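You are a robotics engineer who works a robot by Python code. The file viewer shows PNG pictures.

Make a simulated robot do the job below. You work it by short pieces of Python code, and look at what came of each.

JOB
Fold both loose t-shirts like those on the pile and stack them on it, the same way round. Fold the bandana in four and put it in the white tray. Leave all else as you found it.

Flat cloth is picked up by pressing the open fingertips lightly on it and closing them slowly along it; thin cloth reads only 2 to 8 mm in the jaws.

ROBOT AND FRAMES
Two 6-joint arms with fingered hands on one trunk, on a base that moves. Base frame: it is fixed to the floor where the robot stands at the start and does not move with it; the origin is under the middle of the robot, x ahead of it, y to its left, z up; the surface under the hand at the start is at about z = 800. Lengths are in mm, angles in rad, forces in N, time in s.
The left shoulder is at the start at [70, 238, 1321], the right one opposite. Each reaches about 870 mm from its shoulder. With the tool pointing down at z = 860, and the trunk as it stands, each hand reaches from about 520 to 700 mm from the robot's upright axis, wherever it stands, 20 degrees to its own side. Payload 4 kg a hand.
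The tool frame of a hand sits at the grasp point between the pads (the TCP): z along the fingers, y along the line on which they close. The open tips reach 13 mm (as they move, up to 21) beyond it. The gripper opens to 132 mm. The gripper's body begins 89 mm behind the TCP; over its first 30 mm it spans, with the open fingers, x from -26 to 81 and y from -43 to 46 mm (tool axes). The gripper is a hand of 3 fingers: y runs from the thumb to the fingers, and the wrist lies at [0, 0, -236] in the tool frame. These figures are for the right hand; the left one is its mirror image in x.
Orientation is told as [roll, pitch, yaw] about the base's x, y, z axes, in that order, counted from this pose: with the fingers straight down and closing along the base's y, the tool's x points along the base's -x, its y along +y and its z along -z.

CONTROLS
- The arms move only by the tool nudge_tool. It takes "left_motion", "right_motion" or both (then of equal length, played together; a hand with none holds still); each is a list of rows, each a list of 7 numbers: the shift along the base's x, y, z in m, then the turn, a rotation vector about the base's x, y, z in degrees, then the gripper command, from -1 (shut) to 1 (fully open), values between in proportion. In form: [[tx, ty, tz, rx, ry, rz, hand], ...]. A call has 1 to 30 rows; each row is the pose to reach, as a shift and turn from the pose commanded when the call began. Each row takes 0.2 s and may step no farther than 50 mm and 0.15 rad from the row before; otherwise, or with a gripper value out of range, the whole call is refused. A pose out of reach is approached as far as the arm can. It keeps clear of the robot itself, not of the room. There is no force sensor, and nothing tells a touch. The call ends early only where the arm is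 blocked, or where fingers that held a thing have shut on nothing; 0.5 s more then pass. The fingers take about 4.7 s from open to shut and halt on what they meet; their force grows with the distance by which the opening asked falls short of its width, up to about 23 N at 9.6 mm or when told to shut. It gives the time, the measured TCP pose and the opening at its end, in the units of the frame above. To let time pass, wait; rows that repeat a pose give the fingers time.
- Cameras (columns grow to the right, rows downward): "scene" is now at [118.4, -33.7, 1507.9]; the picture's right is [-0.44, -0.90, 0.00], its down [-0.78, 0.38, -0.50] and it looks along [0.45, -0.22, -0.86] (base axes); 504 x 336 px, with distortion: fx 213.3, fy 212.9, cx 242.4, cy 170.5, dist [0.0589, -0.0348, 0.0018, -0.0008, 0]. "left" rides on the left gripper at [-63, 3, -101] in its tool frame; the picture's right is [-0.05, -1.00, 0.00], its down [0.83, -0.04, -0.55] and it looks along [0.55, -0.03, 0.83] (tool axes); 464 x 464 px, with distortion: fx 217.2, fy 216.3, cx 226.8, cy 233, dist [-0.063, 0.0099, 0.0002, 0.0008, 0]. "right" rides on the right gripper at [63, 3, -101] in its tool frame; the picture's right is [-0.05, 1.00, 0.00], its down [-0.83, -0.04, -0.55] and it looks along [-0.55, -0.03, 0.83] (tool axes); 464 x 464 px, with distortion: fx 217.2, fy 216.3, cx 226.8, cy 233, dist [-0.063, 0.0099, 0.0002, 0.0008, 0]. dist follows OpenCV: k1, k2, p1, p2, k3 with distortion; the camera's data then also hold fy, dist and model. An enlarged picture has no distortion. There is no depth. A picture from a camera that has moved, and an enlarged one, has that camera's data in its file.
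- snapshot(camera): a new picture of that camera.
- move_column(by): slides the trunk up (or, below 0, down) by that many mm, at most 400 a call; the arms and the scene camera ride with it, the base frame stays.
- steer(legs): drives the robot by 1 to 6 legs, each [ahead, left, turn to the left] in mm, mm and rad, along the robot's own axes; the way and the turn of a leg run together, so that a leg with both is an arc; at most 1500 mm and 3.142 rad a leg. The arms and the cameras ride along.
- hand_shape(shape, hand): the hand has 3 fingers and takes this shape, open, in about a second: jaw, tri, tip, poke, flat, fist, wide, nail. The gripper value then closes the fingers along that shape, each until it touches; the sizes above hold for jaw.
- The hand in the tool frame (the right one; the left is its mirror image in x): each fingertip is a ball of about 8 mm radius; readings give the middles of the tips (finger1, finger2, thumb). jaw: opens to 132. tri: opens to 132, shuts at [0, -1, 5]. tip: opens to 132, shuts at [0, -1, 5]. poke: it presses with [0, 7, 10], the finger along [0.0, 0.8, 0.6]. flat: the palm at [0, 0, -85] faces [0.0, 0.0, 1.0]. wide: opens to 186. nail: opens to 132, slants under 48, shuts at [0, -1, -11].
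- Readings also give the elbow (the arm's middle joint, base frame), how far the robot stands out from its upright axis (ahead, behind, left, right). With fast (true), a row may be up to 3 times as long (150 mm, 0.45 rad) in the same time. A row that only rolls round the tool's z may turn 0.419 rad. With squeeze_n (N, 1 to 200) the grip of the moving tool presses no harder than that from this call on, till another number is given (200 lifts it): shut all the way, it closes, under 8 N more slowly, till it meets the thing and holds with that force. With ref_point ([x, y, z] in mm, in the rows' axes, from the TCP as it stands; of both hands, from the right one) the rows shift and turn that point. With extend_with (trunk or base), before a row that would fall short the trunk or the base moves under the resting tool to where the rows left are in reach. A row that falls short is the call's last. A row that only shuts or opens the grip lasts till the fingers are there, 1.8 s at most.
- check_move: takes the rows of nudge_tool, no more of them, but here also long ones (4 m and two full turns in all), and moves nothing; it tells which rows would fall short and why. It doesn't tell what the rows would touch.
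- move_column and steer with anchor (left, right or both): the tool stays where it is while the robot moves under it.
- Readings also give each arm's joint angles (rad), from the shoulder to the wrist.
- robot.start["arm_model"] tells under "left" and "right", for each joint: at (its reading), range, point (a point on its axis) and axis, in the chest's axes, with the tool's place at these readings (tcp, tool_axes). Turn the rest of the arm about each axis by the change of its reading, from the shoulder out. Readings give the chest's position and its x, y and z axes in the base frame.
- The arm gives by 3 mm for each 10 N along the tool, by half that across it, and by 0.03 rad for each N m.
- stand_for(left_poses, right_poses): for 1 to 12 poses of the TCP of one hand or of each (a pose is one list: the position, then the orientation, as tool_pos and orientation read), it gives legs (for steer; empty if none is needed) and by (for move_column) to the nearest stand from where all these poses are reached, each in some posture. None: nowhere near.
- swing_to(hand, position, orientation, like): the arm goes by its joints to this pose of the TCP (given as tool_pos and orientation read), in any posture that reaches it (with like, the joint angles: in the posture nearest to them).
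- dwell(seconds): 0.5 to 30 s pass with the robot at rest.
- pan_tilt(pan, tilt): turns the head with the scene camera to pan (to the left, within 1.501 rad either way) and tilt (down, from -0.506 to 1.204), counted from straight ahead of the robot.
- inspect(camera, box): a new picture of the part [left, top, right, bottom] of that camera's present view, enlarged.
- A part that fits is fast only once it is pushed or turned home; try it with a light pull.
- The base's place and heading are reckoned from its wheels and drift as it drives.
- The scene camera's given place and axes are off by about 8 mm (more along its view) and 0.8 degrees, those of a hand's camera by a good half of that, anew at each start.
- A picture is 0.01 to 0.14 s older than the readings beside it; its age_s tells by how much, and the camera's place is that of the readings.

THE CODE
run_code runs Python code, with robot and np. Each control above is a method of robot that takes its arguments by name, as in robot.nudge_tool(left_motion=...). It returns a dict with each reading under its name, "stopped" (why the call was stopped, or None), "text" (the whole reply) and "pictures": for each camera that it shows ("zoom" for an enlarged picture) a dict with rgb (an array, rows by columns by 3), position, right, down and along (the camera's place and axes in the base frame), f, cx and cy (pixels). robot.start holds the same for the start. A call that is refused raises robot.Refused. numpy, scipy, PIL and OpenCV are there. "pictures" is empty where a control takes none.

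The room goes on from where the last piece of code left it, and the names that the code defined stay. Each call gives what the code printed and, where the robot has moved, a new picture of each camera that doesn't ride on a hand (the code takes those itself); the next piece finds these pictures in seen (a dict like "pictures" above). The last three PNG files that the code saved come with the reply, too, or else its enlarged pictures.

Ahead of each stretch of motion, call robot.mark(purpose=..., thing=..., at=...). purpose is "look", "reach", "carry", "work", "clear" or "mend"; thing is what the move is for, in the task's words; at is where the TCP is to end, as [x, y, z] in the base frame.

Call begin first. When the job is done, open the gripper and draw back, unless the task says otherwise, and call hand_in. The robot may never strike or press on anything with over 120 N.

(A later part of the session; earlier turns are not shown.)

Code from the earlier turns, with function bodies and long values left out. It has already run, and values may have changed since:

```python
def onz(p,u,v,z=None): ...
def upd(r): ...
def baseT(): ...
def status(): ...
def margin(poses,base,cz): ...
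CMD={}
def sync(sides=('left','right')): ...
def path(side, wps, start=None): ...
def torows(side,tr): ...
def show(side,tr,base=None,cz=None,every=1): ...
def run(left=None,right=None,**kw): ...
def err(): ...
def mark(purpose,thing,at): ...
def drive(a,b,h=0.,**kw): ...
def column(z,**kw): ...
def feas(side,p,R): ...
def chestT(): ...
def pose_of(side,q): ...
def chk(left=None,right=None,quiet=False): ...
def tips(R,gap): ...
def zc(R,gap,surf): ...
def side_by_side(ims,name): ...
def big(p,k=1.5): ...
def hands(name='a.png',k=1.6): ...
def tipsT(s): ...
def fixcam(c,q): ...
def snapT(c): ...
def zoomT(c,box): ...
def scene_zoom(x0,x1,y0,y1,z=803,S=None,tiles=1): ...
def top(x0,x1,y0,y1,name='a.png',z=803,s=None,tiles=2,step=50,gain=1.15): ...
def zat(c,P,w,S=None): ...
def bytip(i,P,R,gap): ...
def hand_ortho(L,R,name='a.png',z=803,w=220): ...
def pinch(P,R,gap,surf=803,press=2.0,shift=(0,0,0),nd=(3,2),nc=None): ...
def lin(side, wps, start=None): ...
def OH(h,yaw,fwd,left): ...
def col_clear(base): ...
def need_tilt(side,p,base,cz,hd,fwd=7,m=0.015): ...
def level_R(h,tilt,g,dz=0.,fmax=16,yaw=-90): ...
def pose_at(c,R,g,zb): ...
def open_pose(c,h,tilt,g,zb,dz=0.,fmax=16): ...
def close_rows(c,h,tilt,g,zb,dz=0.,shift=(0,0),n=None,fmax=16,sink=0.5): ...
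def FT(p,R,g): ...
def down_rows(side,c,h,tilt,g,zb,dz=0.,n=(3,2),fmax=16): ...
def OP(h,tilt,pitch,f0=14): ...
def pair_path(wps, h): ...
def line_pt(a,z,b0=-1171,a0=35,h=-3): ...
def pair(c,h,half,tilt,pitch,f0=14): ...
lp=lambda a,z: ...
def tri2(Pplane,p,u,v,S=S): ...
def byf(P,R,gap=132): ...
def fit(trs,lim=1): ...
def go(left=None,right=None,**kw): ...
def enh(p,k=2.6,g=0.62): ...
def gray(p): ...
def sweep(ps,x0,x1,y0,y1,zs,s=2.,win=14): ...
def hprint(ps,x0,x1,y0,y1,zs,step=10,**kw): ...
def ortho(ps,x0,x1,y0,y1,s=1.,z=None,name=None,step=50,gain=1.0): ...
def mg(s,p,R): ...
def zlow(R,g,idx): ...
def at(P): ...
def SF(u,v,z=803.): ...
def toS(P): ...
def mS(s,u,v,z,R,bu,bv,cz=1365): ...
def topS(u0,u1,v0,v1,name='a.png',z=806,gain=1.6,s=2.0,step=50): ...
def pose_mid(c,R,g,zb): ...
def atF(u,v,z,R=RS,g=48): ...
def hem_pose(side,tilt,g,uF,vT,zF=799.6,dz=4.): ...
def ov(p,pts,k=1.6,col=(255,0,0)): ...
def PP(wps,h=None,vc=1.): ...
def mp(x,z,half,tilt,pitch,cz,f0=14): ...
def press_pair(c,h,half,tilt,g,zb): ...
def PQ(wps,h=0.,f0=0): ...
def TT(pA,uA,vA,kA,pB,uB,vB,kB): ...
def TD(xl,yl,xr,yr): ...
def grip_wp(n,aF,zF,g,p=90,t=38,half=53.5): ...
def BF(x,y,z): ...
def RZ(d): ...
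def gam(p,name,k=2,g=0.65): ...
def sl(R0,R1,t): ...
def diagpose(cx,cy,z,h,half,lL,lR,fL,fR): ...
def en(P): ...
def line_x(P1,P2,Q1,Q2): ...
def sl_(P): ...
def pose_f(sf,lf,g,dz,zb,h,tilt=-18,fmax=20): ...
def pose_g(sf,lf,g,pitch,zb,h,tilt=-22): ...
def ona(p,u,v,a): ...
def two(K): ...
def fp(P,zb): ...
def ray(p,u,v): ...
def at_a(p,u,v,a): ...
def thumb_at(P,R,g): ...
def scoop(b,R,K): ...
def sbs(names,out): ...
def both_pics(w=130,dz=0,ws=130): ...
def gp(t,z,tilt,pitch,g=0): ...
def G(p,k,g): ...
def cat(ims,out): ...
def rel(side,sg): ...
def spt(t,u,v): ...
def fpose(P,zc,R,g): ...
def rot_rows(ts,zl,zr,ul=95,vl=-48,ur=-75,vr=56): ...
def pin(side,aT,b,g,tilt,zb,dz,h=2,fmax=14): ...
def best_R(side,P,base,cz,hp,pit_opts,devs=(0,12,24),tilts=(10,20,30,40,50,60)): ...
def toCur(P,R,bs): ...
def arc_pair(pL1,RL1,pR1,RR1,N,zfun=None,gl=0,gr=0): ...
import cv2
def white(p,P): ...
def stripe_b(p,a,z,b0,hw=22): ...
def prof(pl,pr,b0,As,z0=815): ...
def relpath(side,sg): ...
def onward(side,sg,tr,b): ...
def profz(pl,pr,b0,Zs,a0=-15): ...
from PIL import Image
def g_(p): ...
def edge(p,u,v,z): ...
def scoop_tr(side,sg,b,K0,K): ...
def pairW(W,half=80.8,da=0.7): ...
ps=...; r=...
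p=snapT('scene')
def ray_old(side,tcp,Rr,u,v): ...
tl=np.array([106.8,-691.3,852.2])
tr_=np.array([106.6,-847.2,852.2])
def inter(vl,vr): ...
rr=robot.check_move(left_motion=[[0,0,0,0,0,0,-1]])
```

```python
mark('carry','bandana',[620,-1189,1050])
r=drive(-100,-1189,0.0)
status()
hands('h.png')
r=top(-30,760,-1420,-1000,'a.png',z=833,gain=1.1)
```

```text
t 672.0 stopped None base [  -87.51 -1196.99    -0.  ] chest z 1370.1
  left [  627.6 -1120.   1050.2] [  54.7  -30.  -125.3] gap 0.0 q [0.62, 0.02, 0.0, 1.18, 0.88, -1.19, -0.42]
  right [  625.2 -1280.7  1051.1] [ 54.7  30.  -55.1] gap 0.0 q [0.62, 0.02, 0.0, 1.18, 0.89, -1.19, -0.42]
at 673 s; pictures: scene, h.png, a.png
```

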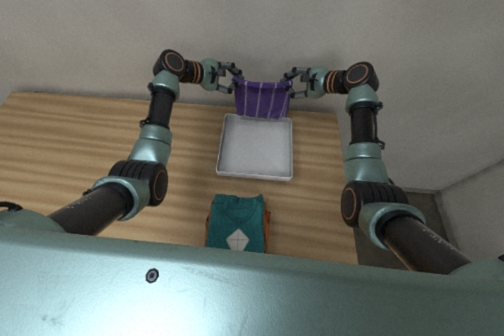

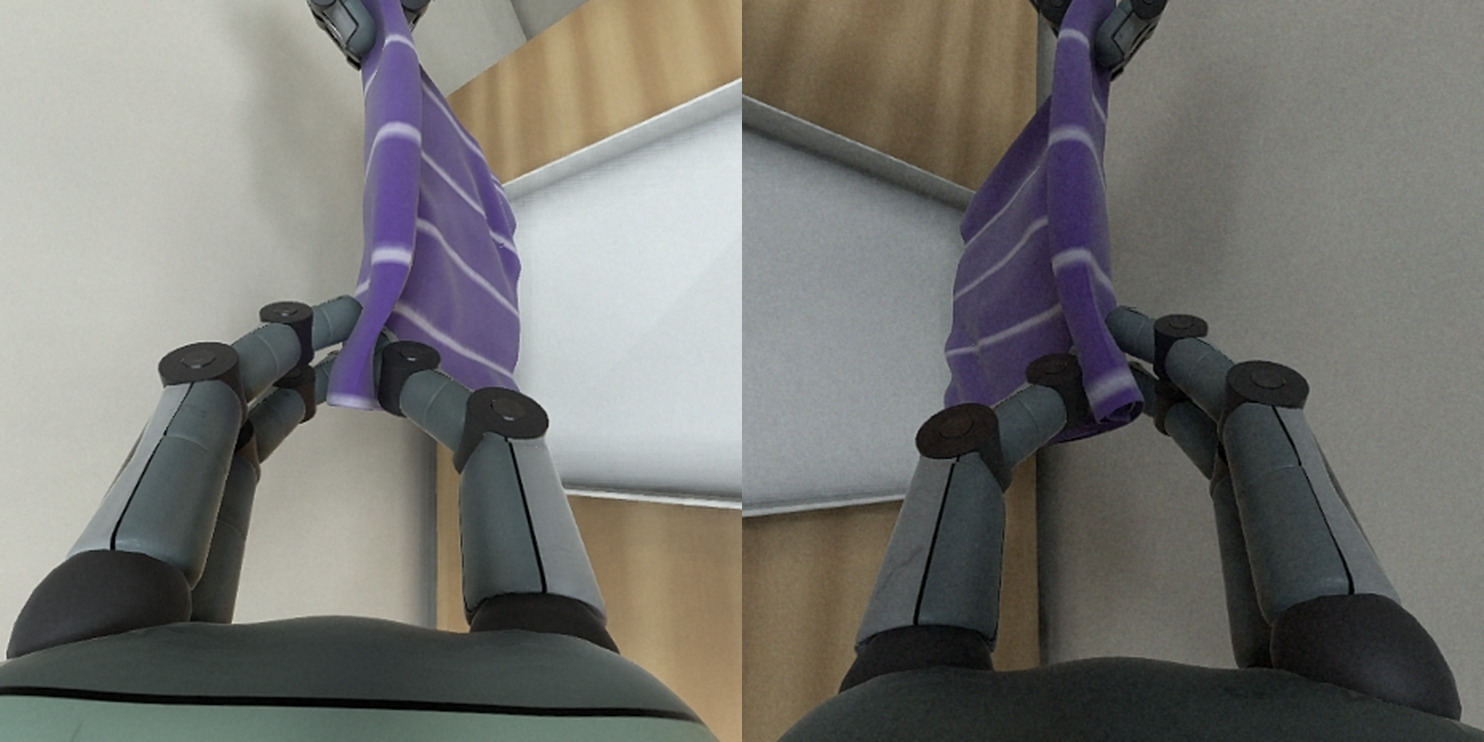

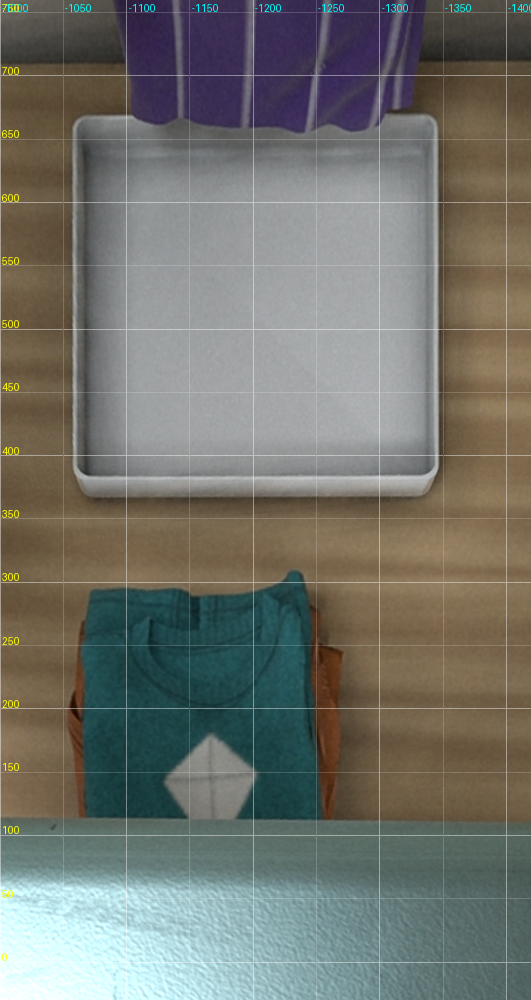

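```python
pl=zat('left',[635,-1215,880],150); pr=zat('right',[635,-1215,880],150); ps=zat('scene',[635,-1212,880],260)
gam(pl,'a.png',k=2); gam(pr,'b.png',k=2); gam(ps,'c.png',k=2)
print(CMD['left'][0],CMD['right'][0],baseT())
```

```text
[  627.59 -1120.05  1050.2 ] [  625.23 -1280.74  1051.1 ] [  -87.51 -1196.99    -0.  ]
at 673 s; pictures: a.png, b.png, c.png
```

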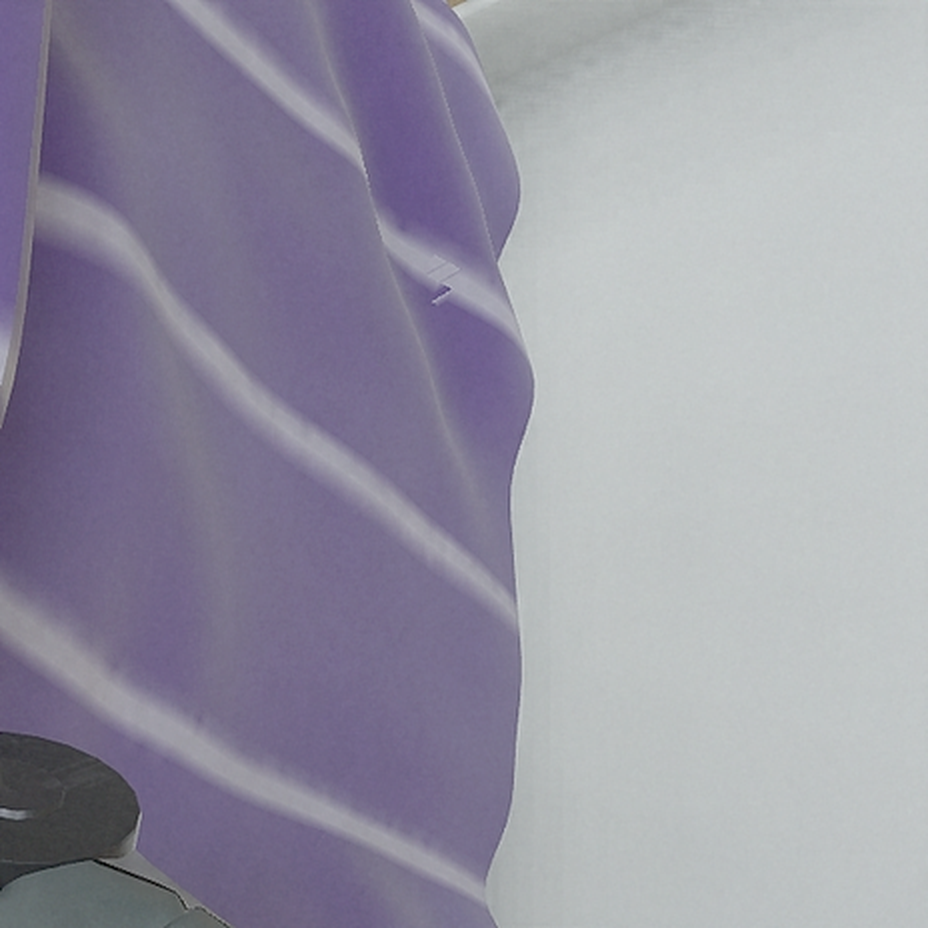

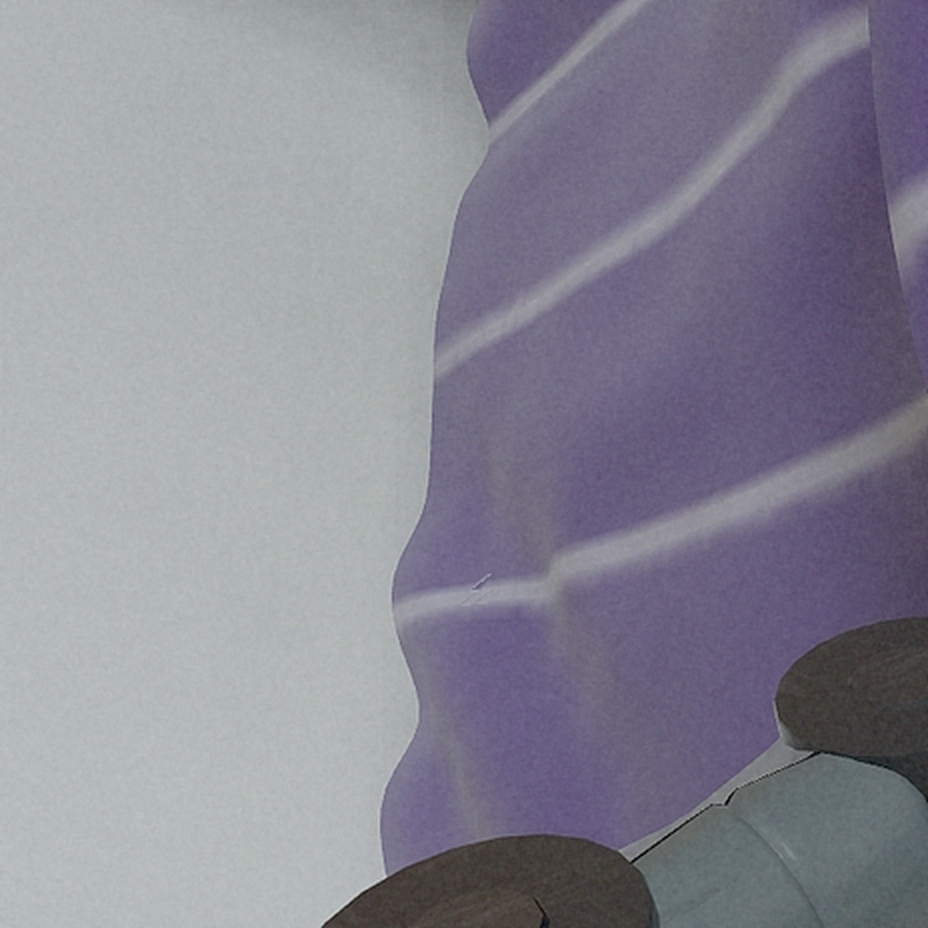

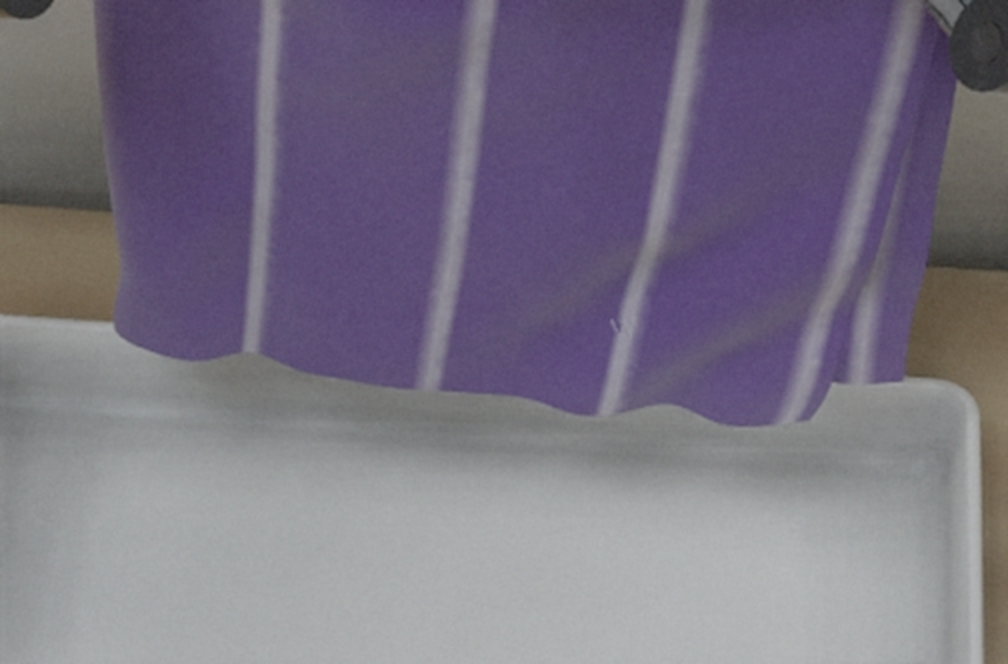

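```python
print('s1',TT(pl,486,893,2,pr,490,136,2),TT(pl,486,893,2,ps,251,352,2))
print('s2',TT(pl,517,617,2,pr,435,367,2),TT(pl,517,617,2,ps,429,389,2))
print('s3',TT(pl,524,345,2,pr,395,613,2),TT(pl,524,345,2,ps,607,415,2))
print('rim far',onz(ps,60/2,316/2,833),onz(ps,930/2,379/2,833))
```

```text
s1 (array([  637.2, -1144.8,   868. ]), array([3.5, 3.1])) (array([  638.4, -1145.7,   860.2]), array([1.5, 1. ]))
s2 (array([  629.9, -1192.4,   866.7]), array([3.1, 2.9])) (array([  630.7, -1194.4,   859.7]), array([1.7, 1.1]))
s3 (array([  624.4, -1239.6,   871.1]), array([2., 2.])) (array([  625.1, -1242.8,   862.4]), array([4.7, 3.2]))
rim far [  669.81 -1088.6    833.  ] [  669.9  -1332.95   833.  ]
at 673 s; pictures: none, as the robot has not moved
```

```python
W=[(3,633,1022,45,45,-1198,-0.4),(2,632,1001,45,45,-1196,0),(2,621,986,45,45,-1195.5,0.2),(2,598,972,44,44,-1195,0.4),(3,562,946,42,42,-1195,0.5),(4,520,903,40,40,-1195,0.5),(4,483,860,39,37,-1195,0.5),(5,457,829,38,35,-1195,0.5)]
L,R=pairW(W,half=80.4,da=0.7)
for l,r in zip(L,R): print(l[0],r[0],round(float(np.linalg.norm(l[0]-r[0])),1))
show('left',L,every=0); show('right',R,every=0)
ok=chk(L,R)
```

```text
[  631.11 -1119.3   1041.22] [  628.52 -1280.04  1041.7 ] 160.8
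[  633.43 -1118.48  1031.79] [  630.85 -1279.25  1031.99] 160.8
[  634.26 -1117.6   1022.  ] [  631.74 -1278.4   1022.  ] 160.8
[  633.82 -1116.47  1011.2 ] [  631.62 -1277.28  1011.16] 160.8
[  632.7 -1115.6  1001. ] [  631.3 -1276.4  1001. ] 160.8
[  628.62 -1115.31   993.12] [  627.66 -1276.11   993.12] 160.8
[  621.42 -1115.1    986.  ] [  620.58 -1275.9    986.  ] 160.8
[  610.84 -1114.79   979.11] [  610.31 -1275.59   979.11] 160.8
[  598.14 -1114.6    972.  ] [  597.86 -1275.4    972.  ] 160.8
[  586.01 -1114.6    963.96] [  585.89 -1275.4    963.96] 160.8
[  573.74 -1114.6    955.28] [  573.7  -1275.4    955.28] 160.8
[  562.  -1114.6   946. ] [  562.  -1275.4   946. ] 160.8
[  550.95 -1114.6    935.93] [  550.98 -1275.4    935.93] 160.8
[  540.29 -1114.6    925.1 ] [  540.31 -1275.4    925.1 ] 160.8
[  529.98 -1114.6    913.98] [  529.99 -1275.4    913.98] 160.8
[  520.  -1114.6   903. ] [  520.  -1275.4   903. ] 160.8
[  509.95 -1114.6    891.72] [  509.95 -1275.4    891.72] 160.8
[  499.94 -1114.6    880.1 ] [  499.95 -1275.4    880.1 ] 160.8
[  490.72 -1114.6    869.17] [  490.72 -1275.4    869.17] 160.8
[  483.  -1114.6   860. ] [  483.  -1275.4   860. ] 160.8
[  476.46 -1114.6    852.28] [  476.46 -1275.4    852.28] 160.8
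[  470.42 -1114.6    845.13] [  470.42 -1275.4    845.13] 160.8
[  465.05 -1114.6    838.74] [  465.05 -1275.4    838.74] 160.8
[  460.51 -1114.6    833.3 ] [  460.52 -1275.4    833.3 ] 160.8
[  457.  -1114.6   829. ] [  457.  -1275.4   829. ] 160.8
left min margin 0.147 at 24 of 25
right min margin 0.135 at 24 of 25
every row is in reach
at 673 s; pictures: scene
```

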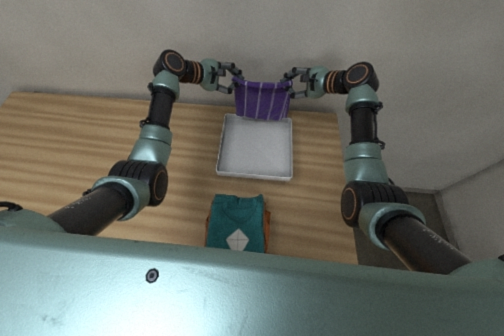

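```python
mark('carry','bandana',[457,-1195,829])
Lall,Rall=L,R
r=go(left=Lall[:12],right=Rall[:12])
status()
hands('h.png')
ps=zat('scene',[600,-1205,850],330); gam(ps,'a.png',k=2)
```

```text
t 675.6 stopped None base [  -87.32 -1197.36    -0.01] chest z 1370.1
  left [  562.2 -1116.4   945.4] [  50.6  -29.9 -120.7] gap 0.0 q [0.37, 0.01, 0.0, 1.28, 0.86, -1.09, -0.47]
  right [  562.4 -1276.8   945.4] [ 50.6  29.7 -58.4] gap 0.0 q [0.38, -0.01, 0.0, 1.26, 0.85, -1.1, -0.49]
at 676 s; pictures: scene, h.png, a.png
```

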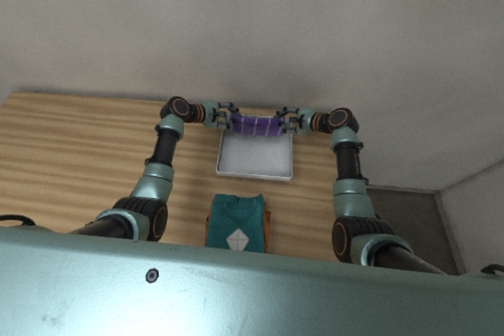

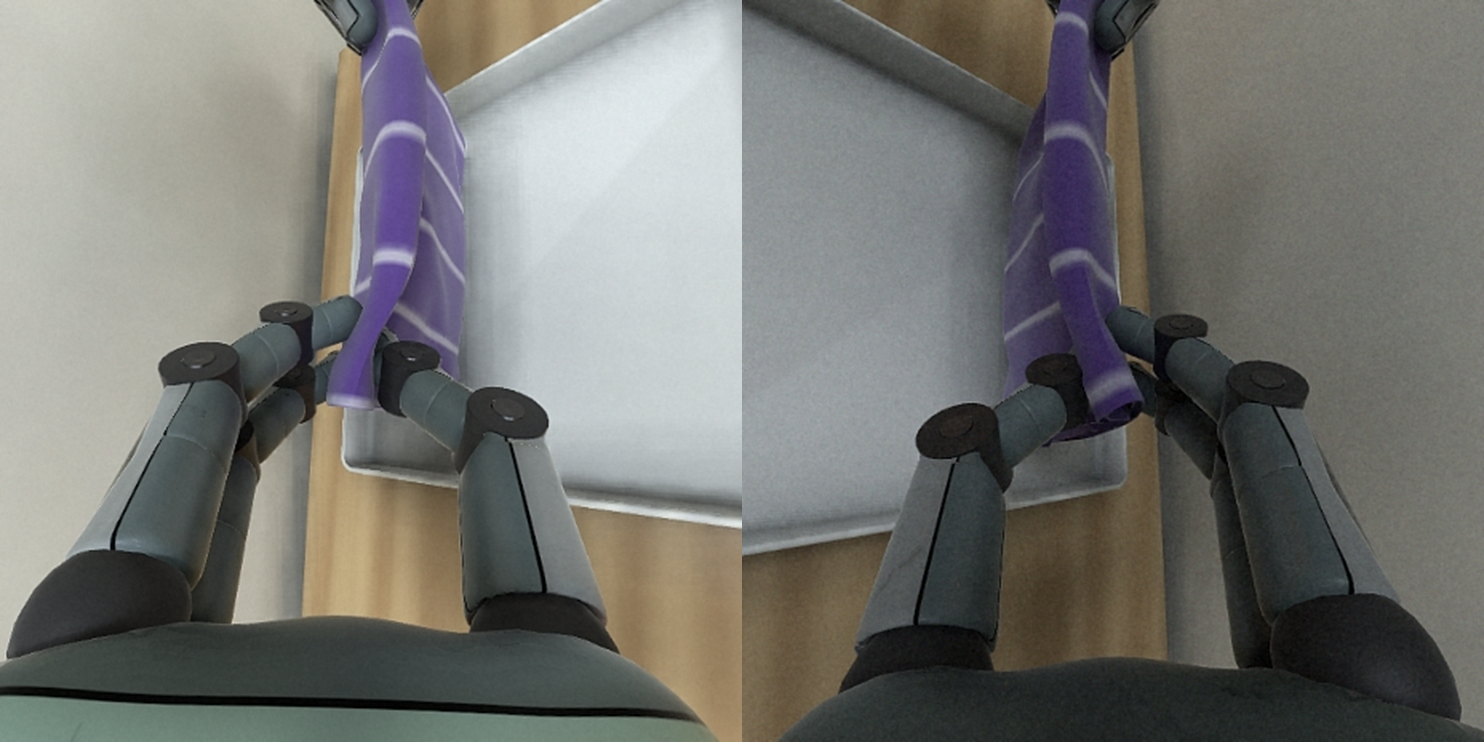

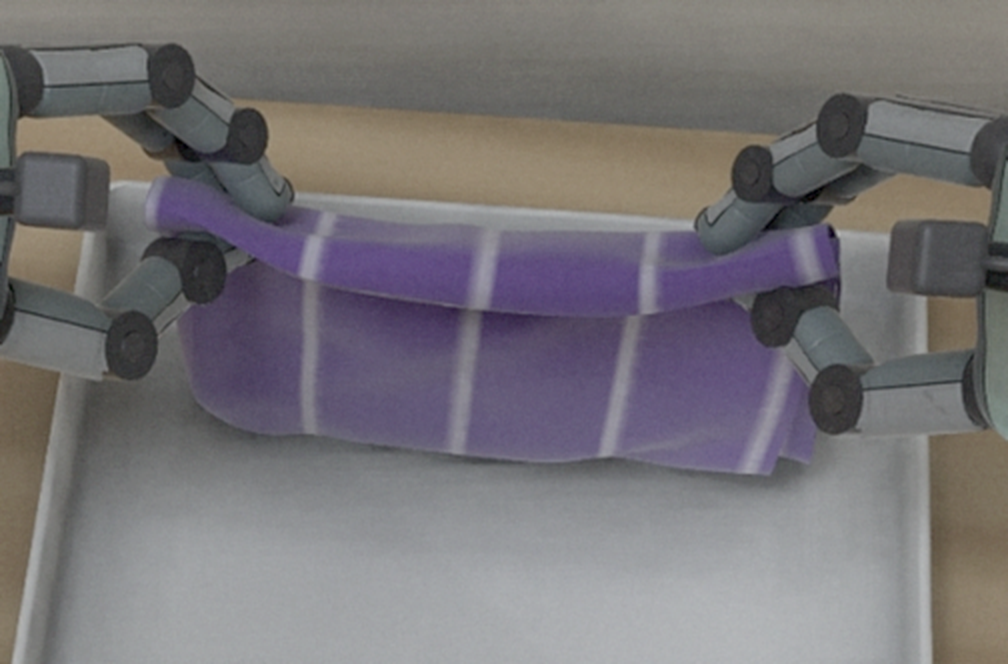

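```python
print(onz(ps,458/2,452/2,812),onz(ps,310/2,433/2,812),onz(ps,770/2,474/2,812))
mark('carry','bandana',[457,-1195,829])
r=go(left=Lall[12:],right=Rall[12:])
status()
hands('h.png')
r=top(340,720,-1390,-1010,'a.png',z=808,gain=1.15)
```

```text
[  579.31 -1192.09   812.  ] [  582.47 -1141.47   812.  ] [  580.12 -1297.39   812.  ]
t 679.4 stopped None base [  -87.32 -1197.36    -0.01] chest z 1370.1
  left [  458.  -1116.6   828.5] [  41.6  -30.4 -113.9] gap 0.0 q [0.09, -0.02, 0.0, 1.35, 0.8, -1.0, -0.5]
  right [  458.2 -1277.    828.2] [ 41.7  30.5 -65.6] gap 0.0 q [0.1, -0.04, 0.0, 1.33, 0.78, -1.0, -0.52]
at 680 s; pictures: scene, h.png, a.png
```

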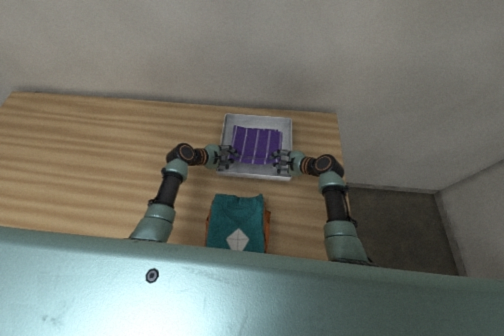

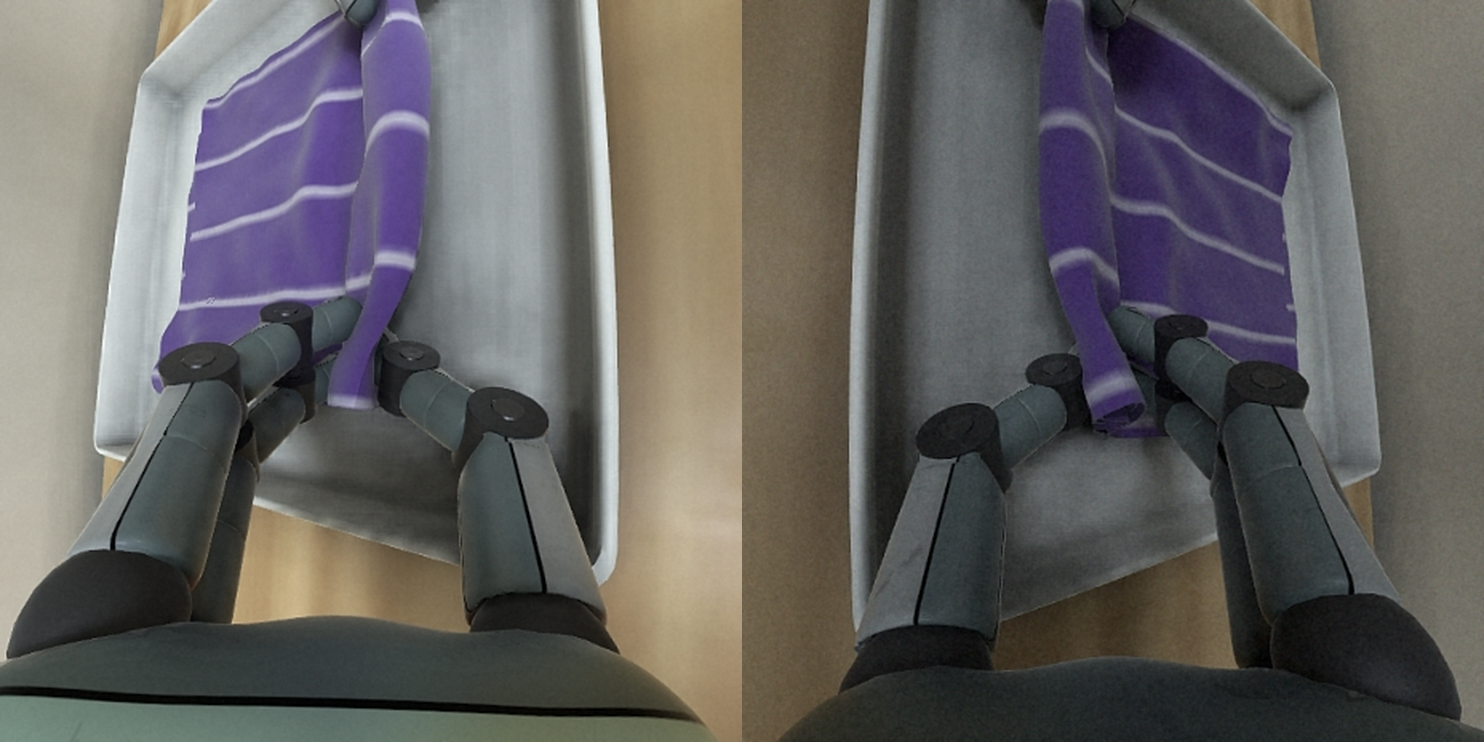

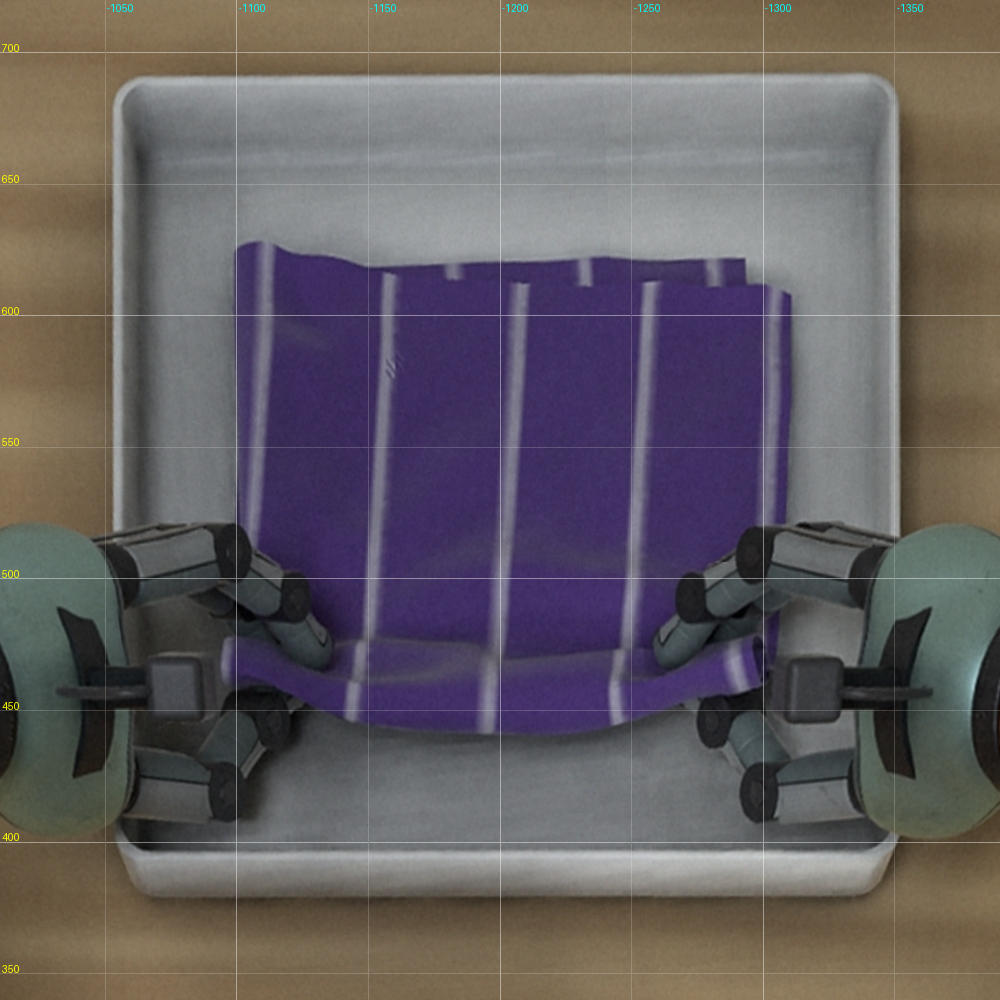

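```python
def out_tr(side,sg):
    p0,R0=CMD[side][0].copy(),CMD[side][1]
    th=p0+tips(R0,0)[2]
    W=[]
    for n,da,db,dz,g,t,pi in ((3,0,0,0,14,38,35),(2,-1,2,1,24,38,34),(3,-5,17,9,38,38,33),(3,-10,35,22,52,38,32),(4,-20,48,66,70,38,32)):
        Rr=OP(0.5,sg*t,pi,0)
        W.append((n,thumb_at(th+np.array([da,-sg*db,dz]),Rr,g),Rr,g))
    return lin(side,W)
L=out_tr('left',-1); R=out_tr('right',1)
for l in L:
    T_=l[0]+tips(l[1],l[2]); g=l[2]
    mj=l[0]+l[1]@np.array([0,-35-0.3*g,-38.])
    print(l[0],round(g),'thumb',T_[2],'midjoint',mj)
show('left',L,every=0); show('right',R,every=0)
ok=chk(L,R)
```

```text
[  458.91 -1114.59   830.34] 5 thumb [  451.46 -1117.11   821.26] midjoint [  411.71 -1091.6    833.99]
[  460.82 -1114.57   831.68] 9 thumb [  451.46 -1117.11   821.26] midjoint [  412.48 -1091.6    834.52]
[  462.73 -1114.55   833.02] 14 thumb [  451.46 -1117.11   821.26] midjoint [  413.24 -1091.59   835.06]
[  464.41 -1113.53   834.81] 19 thumb [  450.97 -1116.11   821.74] midjoint [  413.7  -1090.58   836.44]
[  466.08 -1112.52   836.61] 24 thumb [  450.46 -1115.11   822.26] midjoint [  414.15 -1089.57   837.84]
[  466.79 -1107.5    840.46] 29 thumb [  449.14 -1110.11   824.9 ] midjoint [  413.7  -1084.56   841.21]
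[  467.49 -1102.48   844.3 ] 33 thumb [  447.8  -1105.11   827.57] midjoint [  413.24 -1079.56   844.59]
[  468.2  -1097.46   848.15] 38 thumb [  446.46 -1100.11   830.26] midjoint [  412.77 -1074.55   847.99]
[  468.61 -1091.44   853.59] 43 thumb [  444.8  -1094.11   834.57] midjoint [  412.01 -1068.54   853.  ]
[  469.03 -1085.43   859.03] 47 thumb [  443.14 -1088.11   838.9 ] midjoint [  411.24 -1062.53   858.02]
[  469.44 -1079.41   864.48] 52 thumb [  441.46 -1082.11   843.26] midjoint [  410.46 -1056.53   863.06]
[  468.85 -1076.14   876.67] 56 thumb [  438.96 -1078.86   854.26] midjoint [  408.73 -1053.27   874.53]
[  468.26 -1072.87   888.86] 61 thumb [  436.46 -1075.61   865.26] midjoint [  406.99 -1050.01   886.01]
[  467.67 -1069.61   901.05] 66 thumb [  433.96 -1072.36   876.26] midjoint [  405.25 -1046.76   897.49]
[  467.08 -1066.34   913.25] 70 thumb [  431.46 -1069.11   887.26] midjoint [  403.52 -1043.5    908.96]
left min margin 0.150 at 0 of 15
right min margin 0.132 at 2 of 15
every row is in reach
at 680 s; pictures: scene
```

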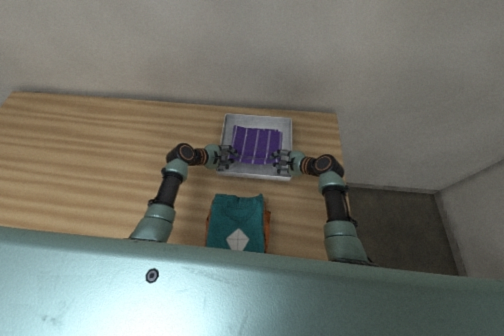

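```python
mark('clear','bandana',[467,-1195,913])
r=go(left=L,right=R)
status()
hands('h.png')
r=top(340,720,-1390,-1010,'a.png',z=808,gain=1.15)
```

```text
t 682.9 stopped None base [  -87.32 -1197.36    -0.01] chest z 1370.1
  left [  467.9 -1068.2   913.1] [  38.2  -31.4 -112. ] gap 68.4 q [0.12, 0.12, 0.0, 1.59, 0.82, -1.24, -0.26]
  right [  468.1 -1325.    913. ] [ 38.4  31.3 -67. ] gap 69.1 q [0.14, 0.09, 0.0, 1.57, 0.8, -1.25, -0.28]
at 683 s; pictures: scene, h.png, a.png
```

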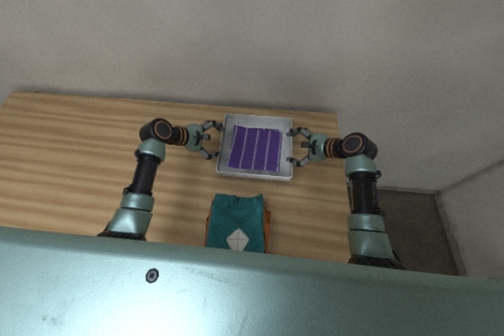

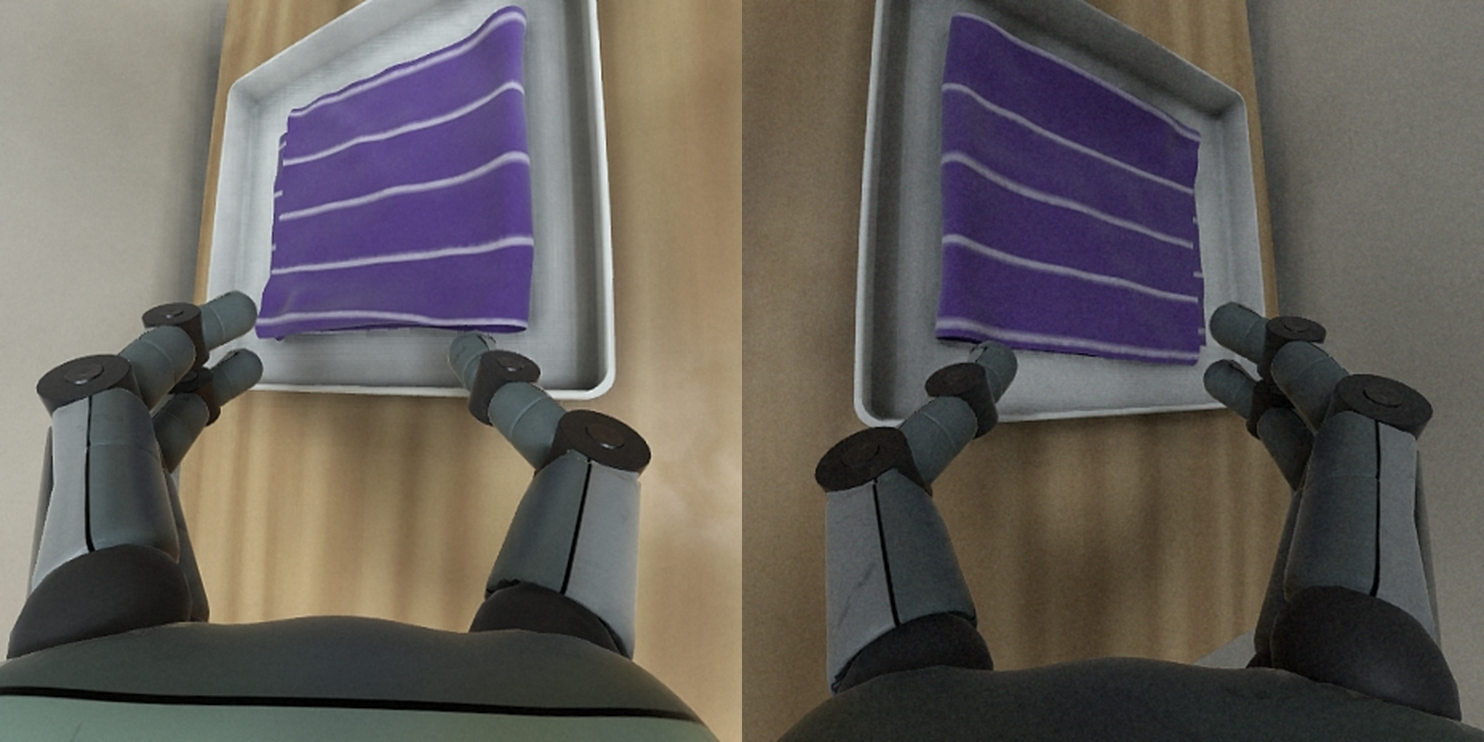

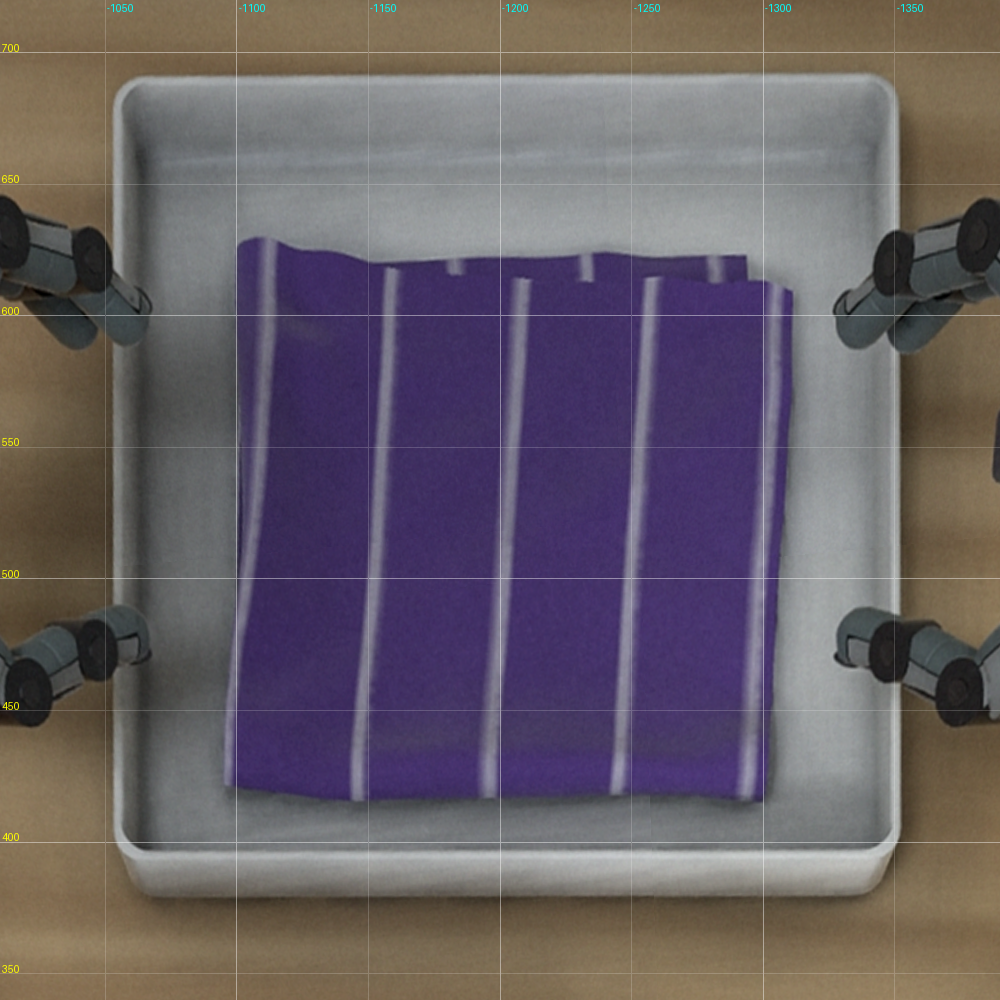

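```python
L=path('left',[(5,np.array([450,-1045,985.]),OP(0,-34,34,0),96),(7,np.array([420,-1015,1060.]),OP(0,-28,38,0),132)])
R=path('right',[(5,np.array([450,-1347,985.]),OP(0,34,34,0),96),(7,np.array([420,-1379,1060.]),OP(0,28,38,0),132)])
show('left',L,every=0); show('right',R,every=0)
if chk(L,R):
    mark('clear','bandana',[420,-1197,1060])
    go(left=L,right=R)
    mark('clear','bandana',[50,-1197,1060])
    b_=baseT()
    drive(-460,b_[1],b_[2])
    status()
    top(-30,760,-1420,-1000,'a.png',z=900,gain=1.2)
    ps=zat('scene',[140,-1175,870],330); gam(ps,'b.png',k=2)
    hands('h.png')
```

```text
left min margin 0.201 at 11 of 12
right min margin 0.206 at 11 of 12
every row is in reach
t 689.5 stopped None base [ -472.52 -1196.24    -0.01] chest z 1370.1
  left [   40.6 -1016.   1060.3] [  41.4  -21.8 -108.5] gap 131.8 q [0.03, 0.37, 0.0, 2.18, 0.78, -1.42, 0.16]
  right [   40.3 -1379.9  1059.4] [ 41.6  21.7 -71.9] gap 132.1 q [0.04, 0.32, 0.0, 2.17, 0.75, -1.45, 0.13]
at 689 s; pictures: scene, a.png, b.png, h.png
```

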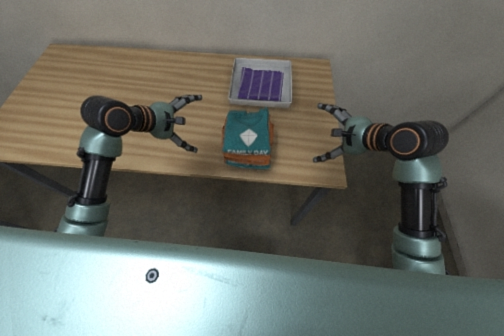

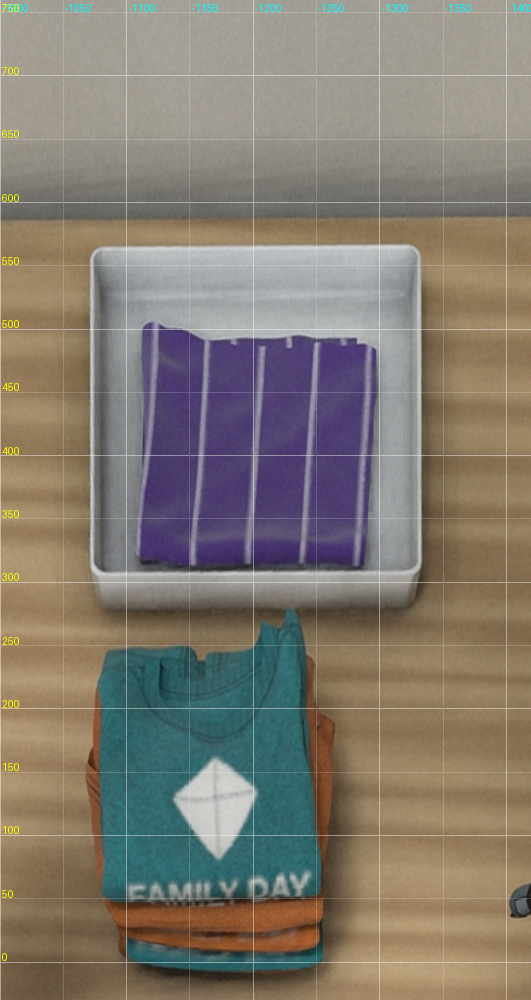

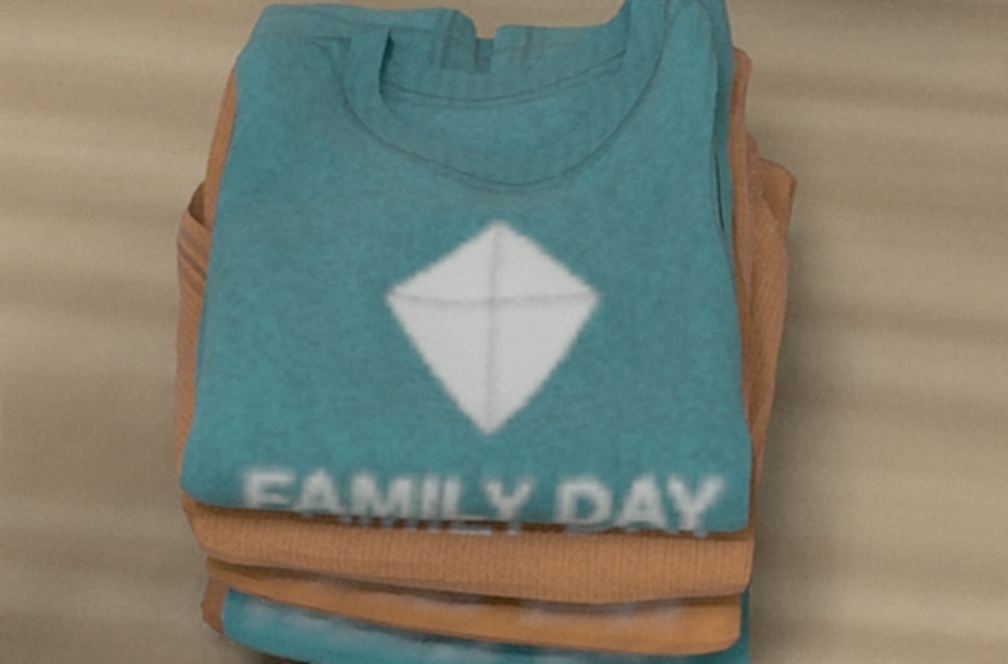

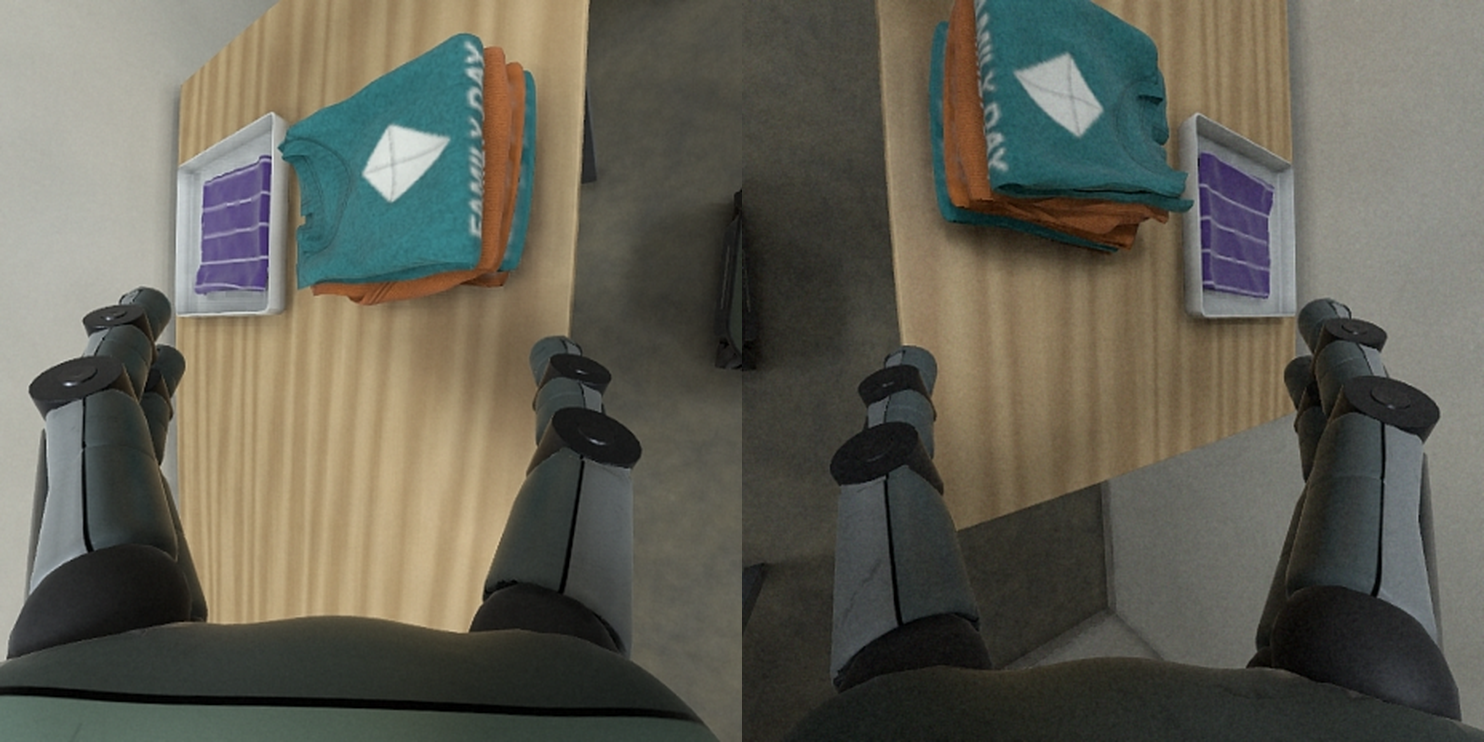

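Request:
hand_in()

```text
Handed in.
```

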